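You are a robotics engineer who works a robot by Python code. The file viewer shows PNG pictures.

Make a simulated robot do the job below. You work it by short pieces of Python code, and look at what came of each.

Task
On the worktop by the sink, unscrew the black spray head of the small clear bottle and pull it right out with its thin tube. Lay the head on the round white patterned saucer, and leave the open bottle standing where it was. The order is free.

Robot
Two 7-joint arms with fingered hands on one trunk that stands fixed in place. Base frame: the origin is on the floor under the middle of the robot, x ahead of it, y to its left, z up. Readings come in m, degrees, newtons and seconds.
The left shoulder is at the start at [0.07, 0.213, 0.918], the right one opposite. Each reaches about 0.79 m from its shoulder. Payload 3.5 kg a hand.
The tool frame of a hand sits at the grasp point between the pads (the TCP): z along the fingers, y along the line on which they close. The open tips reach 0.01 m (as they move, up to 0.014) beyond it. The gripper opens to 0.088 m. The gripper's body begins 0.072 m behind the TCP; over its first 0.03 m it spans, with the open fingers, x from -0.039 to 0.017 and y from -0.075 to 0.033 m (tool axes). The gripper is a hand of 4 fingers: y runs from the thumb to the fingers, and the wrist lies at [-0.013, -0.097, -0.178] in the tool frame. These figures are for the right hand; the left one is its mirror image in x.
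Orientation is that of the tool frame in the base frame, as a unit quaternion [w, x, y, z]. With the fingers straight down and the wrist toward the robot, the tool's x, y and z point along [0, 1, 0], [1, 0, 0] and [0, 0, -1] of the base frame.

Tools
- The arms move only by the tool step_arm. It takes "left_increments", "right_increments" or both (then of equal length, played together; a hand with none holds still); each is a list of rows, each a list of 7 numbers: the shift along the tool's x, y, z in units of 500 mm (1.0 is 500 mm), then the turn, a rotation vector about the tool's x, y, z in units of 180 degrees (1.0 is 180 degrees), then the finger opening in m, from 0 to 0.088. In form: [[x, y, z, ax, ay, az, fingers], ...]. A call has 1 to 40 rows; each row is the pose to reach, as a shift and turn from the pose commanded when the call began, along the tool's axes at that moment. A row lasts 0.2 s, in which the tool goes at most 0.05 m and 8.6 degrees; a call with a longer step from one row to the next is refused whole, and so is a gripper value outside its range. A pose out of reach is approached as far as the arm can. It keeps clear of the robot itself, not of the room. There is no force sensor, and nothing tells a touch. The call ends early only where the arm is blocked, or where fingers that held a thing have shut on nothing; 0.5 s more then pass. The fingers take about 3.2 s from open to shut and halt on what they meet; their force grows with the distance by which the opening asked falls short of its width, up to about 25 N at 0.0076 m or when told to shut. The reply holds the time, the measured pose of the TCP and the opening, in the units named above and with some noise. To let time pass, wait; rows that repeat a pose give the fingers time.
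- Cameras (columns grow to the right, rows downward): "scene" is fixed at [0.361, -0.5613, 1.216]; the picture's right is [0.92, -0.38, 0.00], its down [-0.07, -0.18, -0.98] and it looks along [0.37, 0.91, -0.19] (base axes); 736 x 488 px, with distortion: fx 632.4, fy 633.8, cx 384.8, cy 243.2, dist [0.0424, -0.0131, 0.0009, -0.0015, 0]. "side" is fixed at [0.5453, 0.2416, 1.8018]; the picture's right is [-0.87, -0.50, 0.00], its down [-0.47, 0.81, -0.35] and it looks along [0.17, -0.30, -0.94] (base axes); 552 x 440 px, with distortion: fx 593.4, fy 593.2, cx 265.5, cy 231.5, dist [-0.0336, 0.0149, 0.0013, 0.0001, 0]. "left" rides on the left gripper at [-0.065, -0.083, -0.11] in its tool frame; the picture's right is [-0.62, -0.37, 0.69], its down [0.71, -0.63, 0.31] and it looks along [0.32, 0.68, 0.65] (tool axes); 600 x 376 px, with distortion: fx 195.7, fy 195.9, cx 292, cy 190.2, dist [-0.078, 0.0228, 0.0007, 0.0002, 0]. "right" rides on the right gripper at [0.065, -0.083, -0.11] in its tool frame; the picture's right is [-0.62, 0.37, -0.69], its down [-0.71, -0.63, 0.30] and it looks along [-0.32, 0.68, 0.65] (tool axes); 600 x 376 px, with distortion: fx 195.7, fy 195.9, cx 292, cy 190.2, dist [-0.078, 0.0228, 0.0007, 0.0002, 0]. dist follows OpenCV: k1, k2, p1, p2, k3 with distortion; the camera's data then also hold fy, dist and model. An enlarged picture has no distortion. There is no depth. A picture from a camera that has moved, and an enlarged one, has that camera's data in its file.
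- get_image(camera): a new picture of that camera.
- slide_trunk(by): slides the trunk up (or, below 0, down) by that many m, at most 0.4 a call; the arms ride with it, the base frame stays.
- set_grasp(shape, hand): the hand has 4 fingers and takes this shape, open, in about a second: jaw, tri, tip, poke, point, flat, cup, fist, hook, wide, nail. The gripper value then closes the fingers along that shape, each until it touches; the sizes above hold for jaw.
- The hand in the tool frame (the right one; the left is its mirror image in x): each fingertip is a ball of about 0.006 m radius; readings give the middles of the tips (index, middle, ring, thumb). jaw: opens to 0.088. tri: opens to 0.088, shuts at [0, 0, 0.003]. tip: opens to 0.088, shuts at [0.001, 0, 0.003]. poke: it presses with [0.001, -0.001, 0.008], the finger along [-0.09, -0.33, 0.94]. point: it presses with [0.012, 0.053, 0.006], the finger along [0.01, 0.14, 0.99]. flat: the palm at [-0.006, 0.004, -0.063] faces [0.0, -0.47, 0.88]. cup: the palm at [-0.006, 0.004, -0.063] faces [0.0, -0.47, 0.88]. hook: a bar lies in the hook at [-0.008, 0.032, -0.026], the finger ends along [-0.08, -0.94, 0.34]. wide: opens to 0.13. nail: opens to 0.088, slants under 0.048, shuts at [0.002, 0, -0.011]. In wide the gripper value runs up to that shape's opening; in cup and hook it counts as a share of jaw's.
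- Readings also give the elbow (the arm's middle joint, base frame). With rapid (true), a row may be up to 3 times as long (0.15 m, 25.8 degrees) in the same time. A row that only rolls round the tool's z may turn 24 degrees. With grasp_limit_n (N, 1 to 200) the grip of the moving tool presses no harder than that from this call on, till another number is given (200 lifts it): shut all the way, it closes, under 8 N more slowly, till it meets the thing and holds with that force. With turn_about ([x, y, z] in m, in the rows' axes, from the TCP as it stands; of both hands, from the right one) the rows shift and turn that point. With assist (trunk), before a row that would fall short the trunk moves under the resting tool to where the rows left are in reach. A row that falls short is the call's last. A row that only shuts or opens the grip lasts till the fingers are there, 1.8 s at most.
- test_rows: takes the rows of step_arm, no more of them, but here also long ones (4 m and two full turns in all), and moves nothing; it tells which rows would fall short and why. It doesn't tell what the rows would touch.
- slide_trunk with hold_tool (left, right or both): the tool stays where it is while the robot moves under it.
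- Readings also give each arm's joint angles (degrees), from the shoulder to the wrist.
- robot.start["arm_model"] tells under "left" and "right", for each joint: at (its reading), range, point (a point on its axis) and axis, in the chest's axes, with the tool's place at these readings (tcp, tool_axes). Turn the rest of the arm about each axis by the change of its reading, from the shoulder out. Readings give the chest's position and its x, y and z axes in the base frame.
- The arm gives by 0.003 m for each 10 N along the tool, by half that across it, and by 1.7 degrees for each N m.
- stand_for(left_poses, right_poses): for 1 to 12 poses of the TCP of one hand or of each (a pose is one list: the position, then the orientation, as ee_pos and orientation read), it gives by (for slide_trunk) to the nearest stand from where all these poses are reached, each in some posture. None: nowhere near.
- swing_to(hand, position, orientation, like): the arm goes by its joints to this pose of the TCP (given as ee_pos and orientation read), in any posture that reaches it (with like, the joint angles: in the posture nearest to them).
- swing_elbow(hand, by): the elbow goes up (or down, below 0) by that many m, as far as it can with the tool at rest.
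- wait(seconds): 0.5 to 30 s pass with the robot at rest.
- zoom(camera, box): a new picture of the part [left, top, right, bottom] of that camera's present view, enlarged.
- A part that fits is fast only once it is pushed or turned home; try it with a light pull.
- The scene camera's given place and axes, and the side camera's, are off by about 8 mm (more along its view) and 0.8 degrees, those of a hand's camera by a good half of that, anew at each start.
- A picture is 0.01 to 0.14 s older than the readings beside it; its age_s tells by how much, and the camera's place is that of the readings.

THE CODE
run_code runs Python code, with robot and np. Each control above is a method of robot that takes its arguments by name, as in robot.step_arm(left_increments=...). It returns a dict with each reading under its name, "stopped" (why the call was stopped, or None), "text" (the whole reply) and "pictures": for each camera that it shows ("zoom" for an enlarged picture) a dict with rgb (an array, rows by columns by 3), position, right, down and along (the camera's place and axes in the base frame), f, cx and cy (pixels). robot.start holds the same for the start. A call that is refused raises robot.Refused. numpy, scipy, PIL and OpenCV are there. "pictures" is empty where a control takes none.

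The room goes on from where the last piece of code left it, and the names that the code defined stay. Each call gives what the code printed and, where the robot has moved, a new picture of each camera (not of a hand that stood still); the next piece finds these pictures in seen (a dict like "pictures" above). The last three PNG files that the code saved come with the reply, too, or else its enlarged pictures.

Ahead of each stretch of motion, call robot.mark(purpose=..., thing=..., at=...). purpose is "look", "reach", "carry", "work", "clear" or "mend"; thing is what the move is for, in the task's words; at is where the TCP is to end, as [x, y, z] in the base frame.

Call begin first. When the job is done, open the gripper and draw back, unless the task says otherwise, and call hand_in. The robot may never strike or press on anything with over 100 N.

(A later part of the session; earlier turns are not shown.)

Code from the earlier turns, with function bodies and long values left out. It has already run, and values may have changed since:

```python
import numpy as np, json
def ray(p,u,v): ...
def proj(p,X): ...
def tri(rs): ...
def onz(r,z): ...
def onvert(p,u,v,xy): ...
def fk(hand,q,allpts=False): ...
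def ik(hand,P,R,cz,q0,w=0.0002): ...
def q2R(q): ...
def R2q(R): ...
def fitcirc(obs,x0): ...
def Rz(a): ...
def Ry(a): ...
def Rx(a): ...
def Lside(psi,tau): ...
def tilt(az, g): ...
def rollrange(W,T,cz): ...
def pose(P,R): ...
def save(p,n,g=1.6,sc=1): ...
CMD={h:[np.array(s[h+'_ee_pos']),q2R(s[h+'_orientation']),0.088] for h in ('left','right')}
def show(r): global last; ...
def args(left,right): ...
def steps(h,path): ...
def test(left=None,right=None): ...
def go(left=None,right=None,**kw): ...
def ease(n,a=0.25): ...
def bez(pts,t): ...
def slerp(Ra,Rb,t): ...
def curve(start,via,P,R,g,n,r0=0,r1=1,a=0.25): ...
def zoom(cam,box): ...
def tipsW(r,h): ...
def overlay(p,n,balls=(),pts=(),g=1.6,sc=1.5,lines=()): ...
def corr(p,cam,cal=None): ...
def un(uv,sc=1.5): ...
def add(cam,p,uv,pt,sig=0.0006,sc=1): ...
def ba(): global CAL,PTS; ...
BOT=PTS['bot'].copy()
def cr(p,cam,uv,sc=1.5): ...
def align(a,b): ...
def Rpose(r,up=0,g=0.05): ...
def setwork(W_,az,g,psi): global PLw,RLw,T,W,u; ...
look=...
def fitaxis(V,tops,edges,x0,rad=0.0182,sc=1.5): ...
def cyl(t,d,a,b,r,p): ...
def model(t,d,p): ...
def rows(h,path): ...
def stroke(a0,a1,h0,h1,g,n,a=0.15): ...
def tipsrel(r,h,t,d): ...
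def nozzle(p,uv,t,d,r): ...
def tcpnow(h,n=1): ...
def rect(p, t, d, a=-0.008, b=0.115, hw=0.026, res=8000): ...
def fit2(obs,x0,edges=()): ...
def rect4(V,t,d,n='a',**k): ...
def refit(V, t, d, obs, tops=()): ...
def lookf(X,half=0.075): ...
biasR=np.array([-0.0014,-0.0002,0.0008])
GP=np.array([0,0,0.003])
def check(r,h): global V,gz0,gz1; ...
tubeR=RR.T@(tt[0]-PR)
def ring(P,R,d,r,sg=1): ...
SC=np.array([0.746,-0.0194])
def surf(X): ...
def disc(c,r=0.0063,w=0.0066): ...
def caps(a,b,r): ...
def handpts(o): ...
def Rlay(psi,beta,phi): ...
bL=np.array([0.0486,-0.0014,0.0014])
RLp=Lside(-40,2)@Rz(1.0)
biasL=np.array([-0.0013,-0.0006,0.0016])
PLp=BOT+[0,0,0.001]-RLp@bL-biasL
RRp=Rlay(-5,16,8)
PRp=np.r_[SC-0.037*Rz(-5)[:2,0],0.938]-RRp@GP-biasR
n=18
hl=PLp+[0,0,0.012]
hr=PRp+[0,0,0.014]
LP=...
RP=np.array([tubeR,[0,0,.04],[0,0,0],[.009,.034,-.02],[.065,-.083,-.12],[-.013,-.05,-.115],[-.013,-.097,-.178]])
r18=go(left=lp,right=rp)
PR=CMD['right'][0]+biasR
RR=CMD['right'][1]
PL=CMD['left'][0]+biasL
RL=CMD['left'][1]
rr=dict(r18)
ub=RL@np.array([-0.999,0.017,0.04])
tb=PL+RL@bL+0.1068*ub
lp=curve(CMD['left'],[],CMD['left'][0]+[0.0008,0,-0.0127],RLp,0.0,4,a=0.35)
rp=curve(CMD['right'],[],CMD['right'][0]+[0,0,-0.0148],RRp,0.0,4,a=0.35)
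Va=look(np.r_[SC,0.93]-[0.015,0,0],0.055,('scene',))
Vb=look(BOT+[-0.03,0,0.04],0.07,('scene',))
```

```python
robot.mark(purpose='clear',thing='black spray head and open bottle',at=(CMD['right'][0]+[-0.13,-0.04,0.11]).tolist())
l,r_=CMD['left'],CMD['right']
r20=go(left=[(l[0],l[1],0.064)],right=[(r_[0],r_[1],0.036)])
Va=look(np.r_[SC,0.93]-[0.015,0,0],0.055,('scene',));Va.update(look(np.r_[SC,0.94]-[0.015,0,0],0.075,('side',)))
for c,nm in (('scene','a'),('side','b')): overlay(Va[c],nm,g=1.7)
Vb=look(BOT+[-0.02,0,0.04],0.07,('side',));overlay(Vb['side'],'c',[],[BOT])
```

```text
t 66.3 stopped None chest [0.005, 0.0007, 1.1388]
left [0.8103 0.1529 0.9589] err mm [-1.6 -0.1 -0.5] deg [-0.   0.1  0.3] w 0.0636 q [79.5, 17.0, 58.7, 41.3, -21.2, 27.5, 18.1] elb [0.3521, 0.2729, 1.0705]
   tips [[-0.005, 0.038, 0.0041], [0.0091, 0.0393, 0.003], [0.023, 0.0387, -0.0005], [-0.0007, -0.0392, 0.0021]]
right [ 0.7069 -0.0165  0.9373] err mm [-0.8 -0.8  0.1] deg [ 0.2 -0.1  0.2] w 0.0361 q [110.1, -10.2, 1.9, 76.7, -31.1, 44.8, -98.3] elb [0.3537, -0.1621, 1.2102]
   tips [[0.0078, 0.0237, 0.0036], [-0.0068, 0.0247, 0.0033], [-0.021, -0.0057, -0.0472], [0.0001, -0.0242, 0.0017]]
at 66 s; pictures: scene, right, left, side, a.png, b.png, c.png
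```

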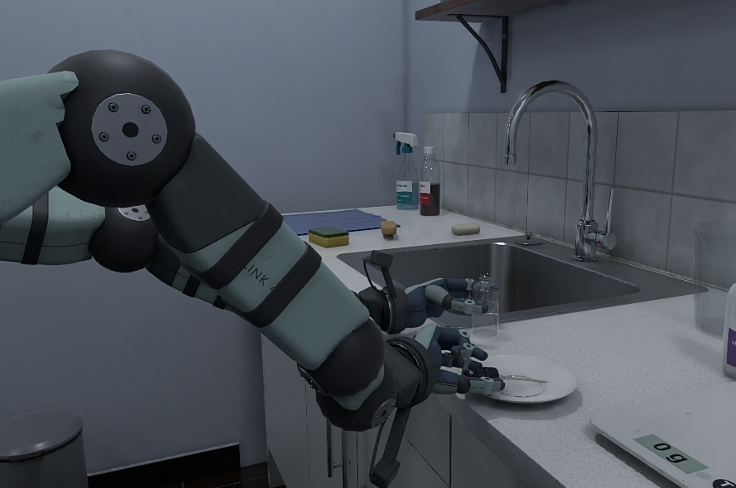

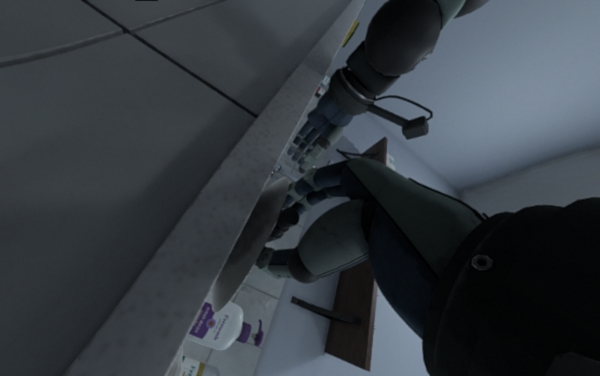

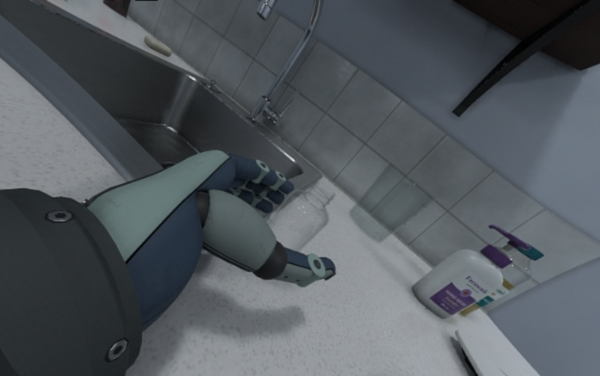

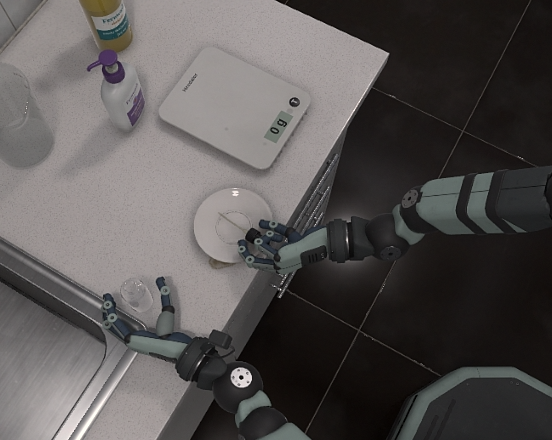

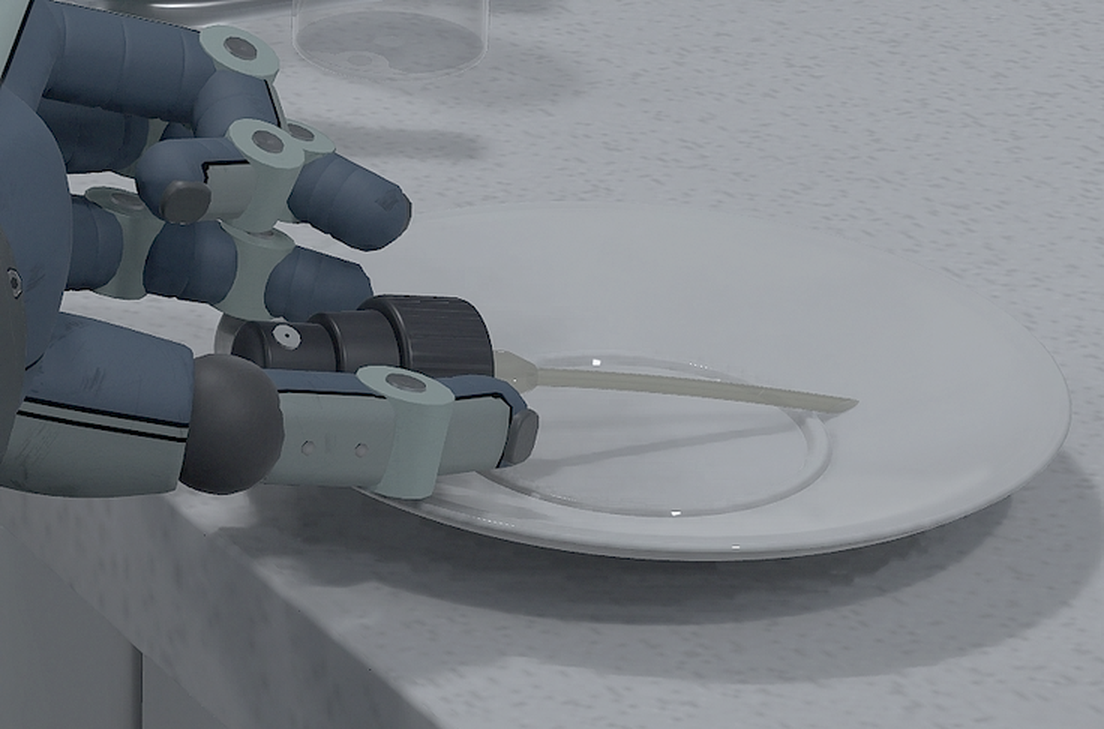

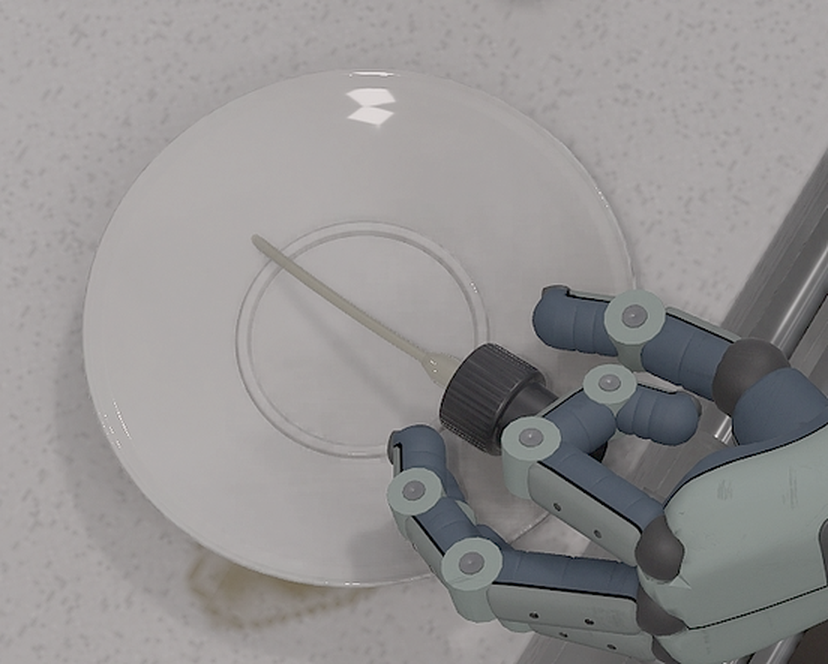

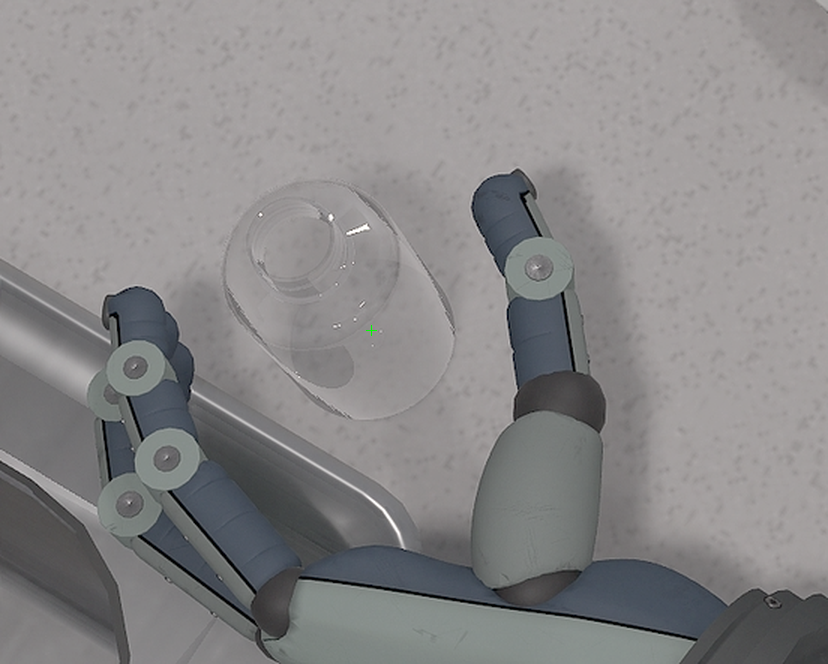

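```python
l,r_=CMD['left'],CMD['right']
lp=curve(l,[l[0]-0.06*l[1][:,2]+[0,0,0.025]],l[0]+[-0.17,0.11,0.11],l[1],0.085,11,a=0.35)
rp=curve(r_,[r_[0]+[-0.01,0,0.06]],r_[0]+[-0.13,-0.08,0.13],r_[1],0.036,11,a=0.35)
rp=[(P,R,0.036+0.044*max(0,(i-2)/8)) for i,(P,R,g) in enumerate(rp)]
robot.mark(purpose='clear',thing='black spray head and open bottle',at=rp[-1][0].tolist())
t=test(left=lp,right=rp)
if t['text'].startswith('every'):
    r21=go(left=lp,right=rp)
    f1=corr(zoom('scene',[420,255,620,415]),'scene');f2=corr(zoom('side',[180,175,290,285]),'side');f3=corr(zoom('scene',[436,245,536,345]),'scene')
    overlay(f1,'a',g=1.4);overlay(f2,'b',[],[PTS['saucer']],g=1.4);overlay(f3,'c',lines=cyl(PTS['top'],np.array([0,0,1.]),0.044,0.1062,0.0182,f3))
```

```text
left 11 rows, max step (np.float64(0.0361), np.float64(0.0))
right 11 rows, max step (np.float64(0.0335), np.float64(0.0))
every row is in reach
left fingertips at the last pose, as now bent (base frame): [[0.668, 0.289, 1.077], [0.667, 0.291, 1.063], [0.665, 0.293, 1.049], [0.617, 0.231, 1.071]]
right fingertips at the last pose, as now bent (base frame): [[0.58, -0.07, 1.062], [0.584, -0.073, 1.076], [0.536, -0.1, 1.099], [0.575, -0.12, 1.063]]
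t 69.7 stopped None chest [0.0042, 0.0005, 1.1378]
left [0.6414 0.263  1.0714] err mm [-0.5  0.   2. ] deg [0.  0.1 0.1] w 0.0843 q [105.9, 63.5, 51.0, 108.9, -25.3, 39.7, -2.9] elb [0.2192, 0.4682, 1.1636]
   tips [[-0.0051, 0.0459, 0.0026], [0.0097, 0.0481, 0.0033], [0.0232, 0.049, 0.0005], [-0.0002, -0.0488, 0.0011]]
right [ 0.5767 -0.0951  1.0661] err mm [-1.   0.6 -1.1] deg [ 0.3 -0.1  0. ] w 0.081 q [141.9, -4.0, -9.0, 121.8, -61.6, 46.8, -122.5] elb [0.2746, -0.1957, 1.3492]
   tips [[0.0081, 0.0458, 0.0022], [-0.0077, 0.0458, 0.0037], [-0.021, -0.0057, -0.0472], [0.0, -0.0475, 0.002]]
at 70 s; pictures: scene, right, left, side, a.png, b.png, c.png
```

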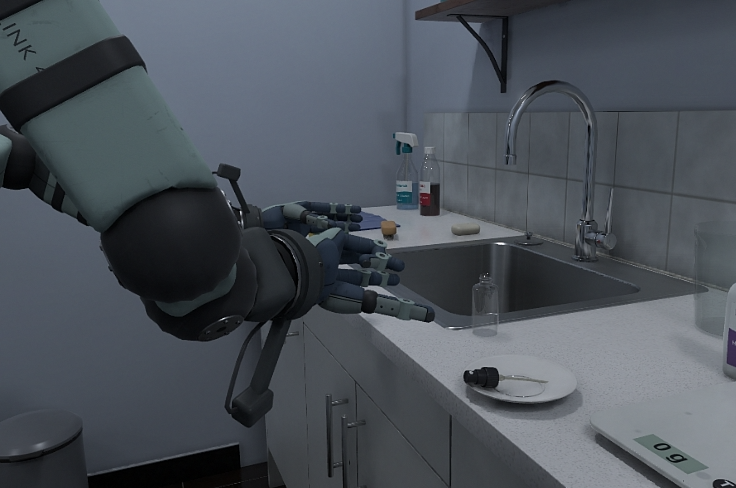

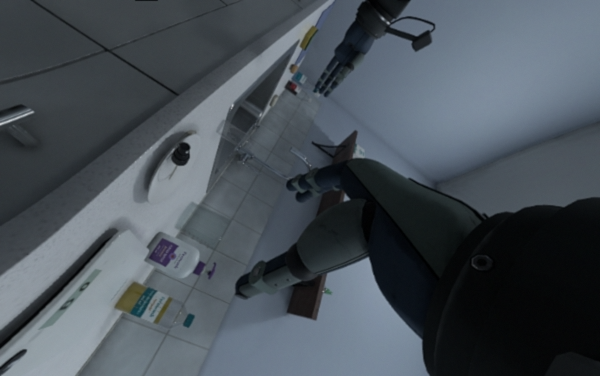

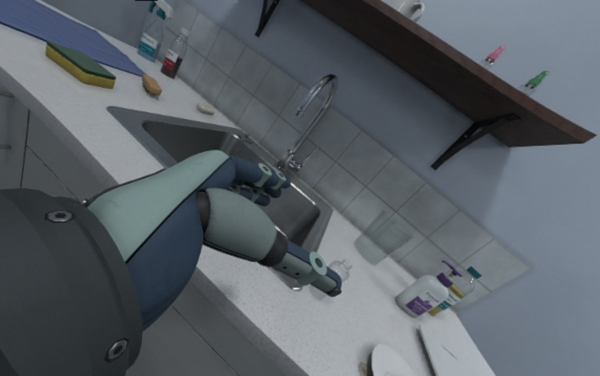

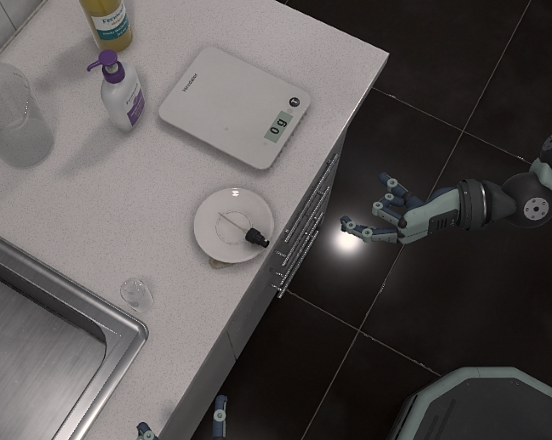

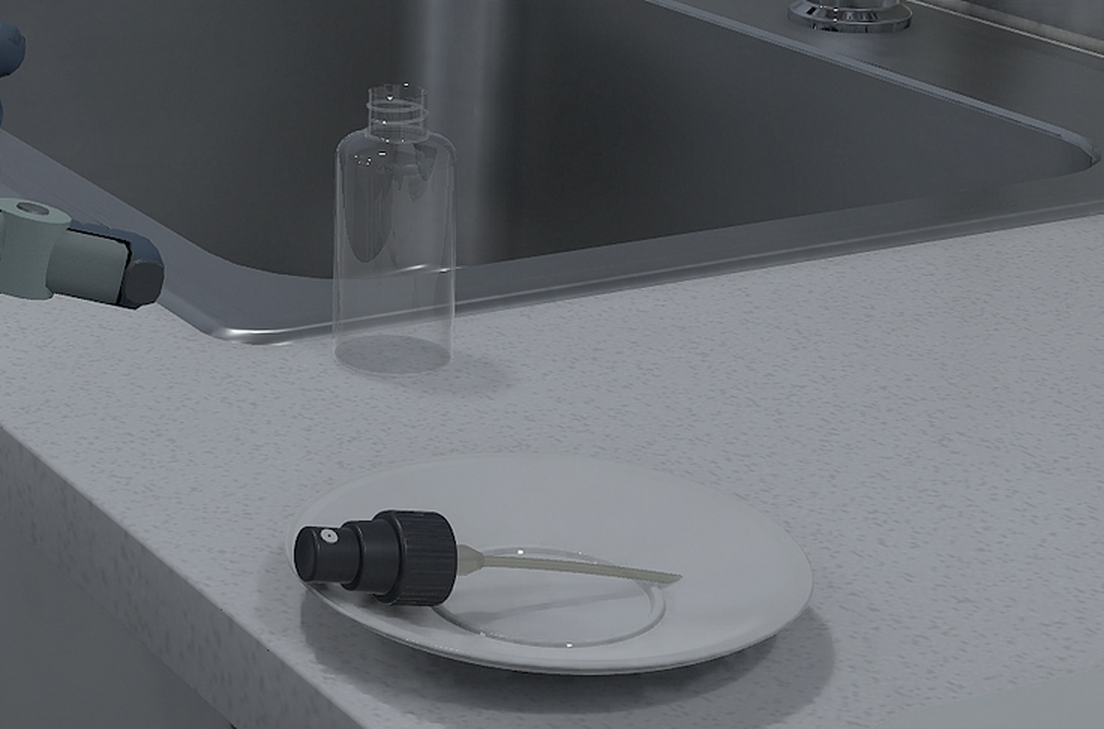

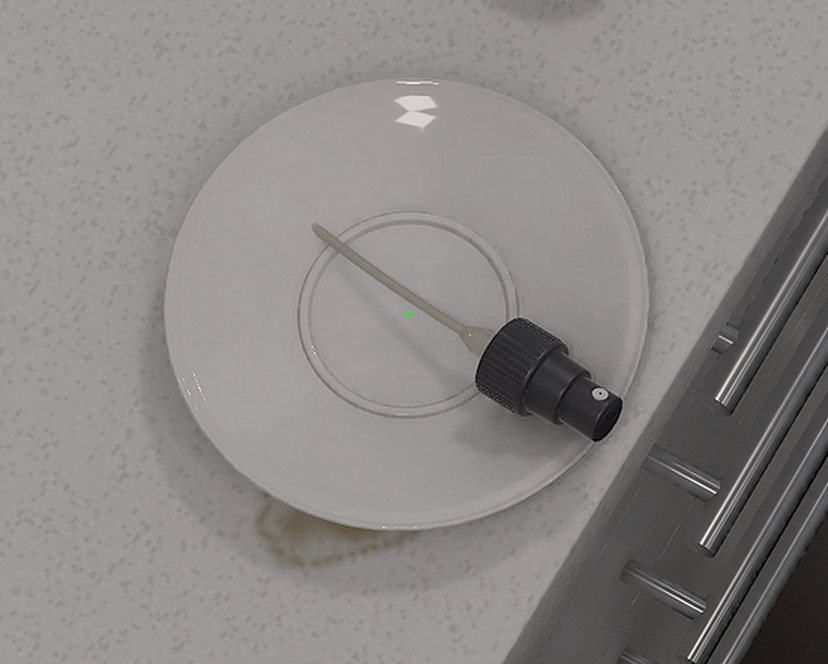

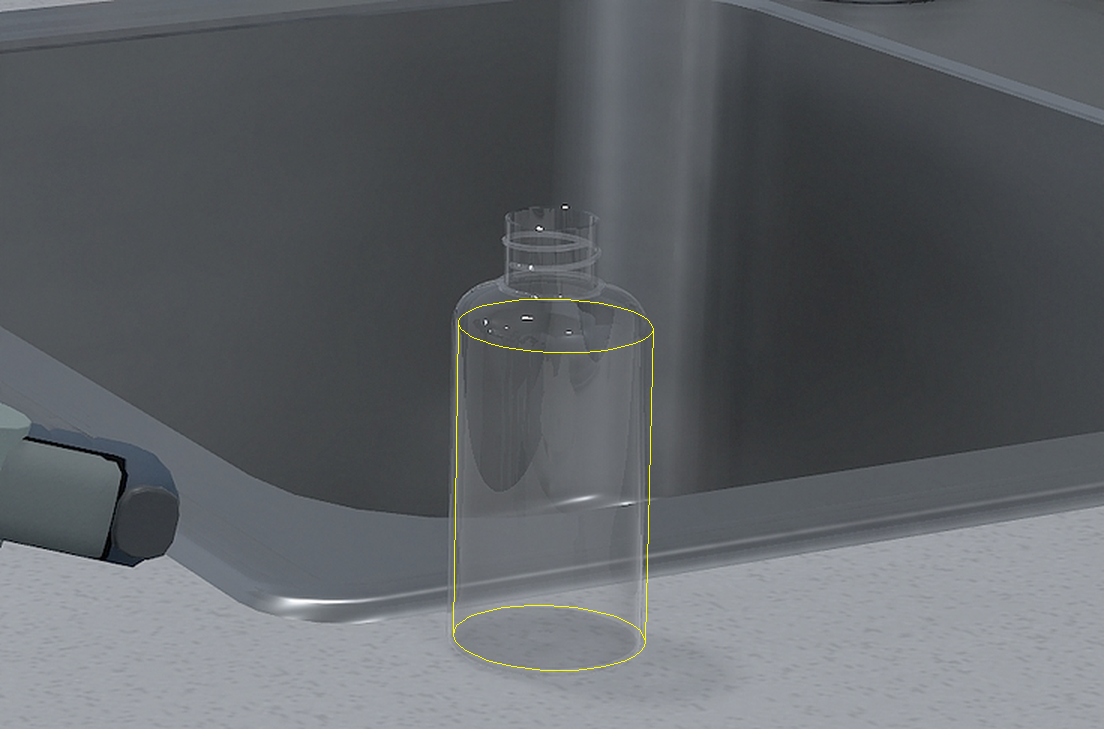

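Request:
hand_in()

```text
Handed in.
```

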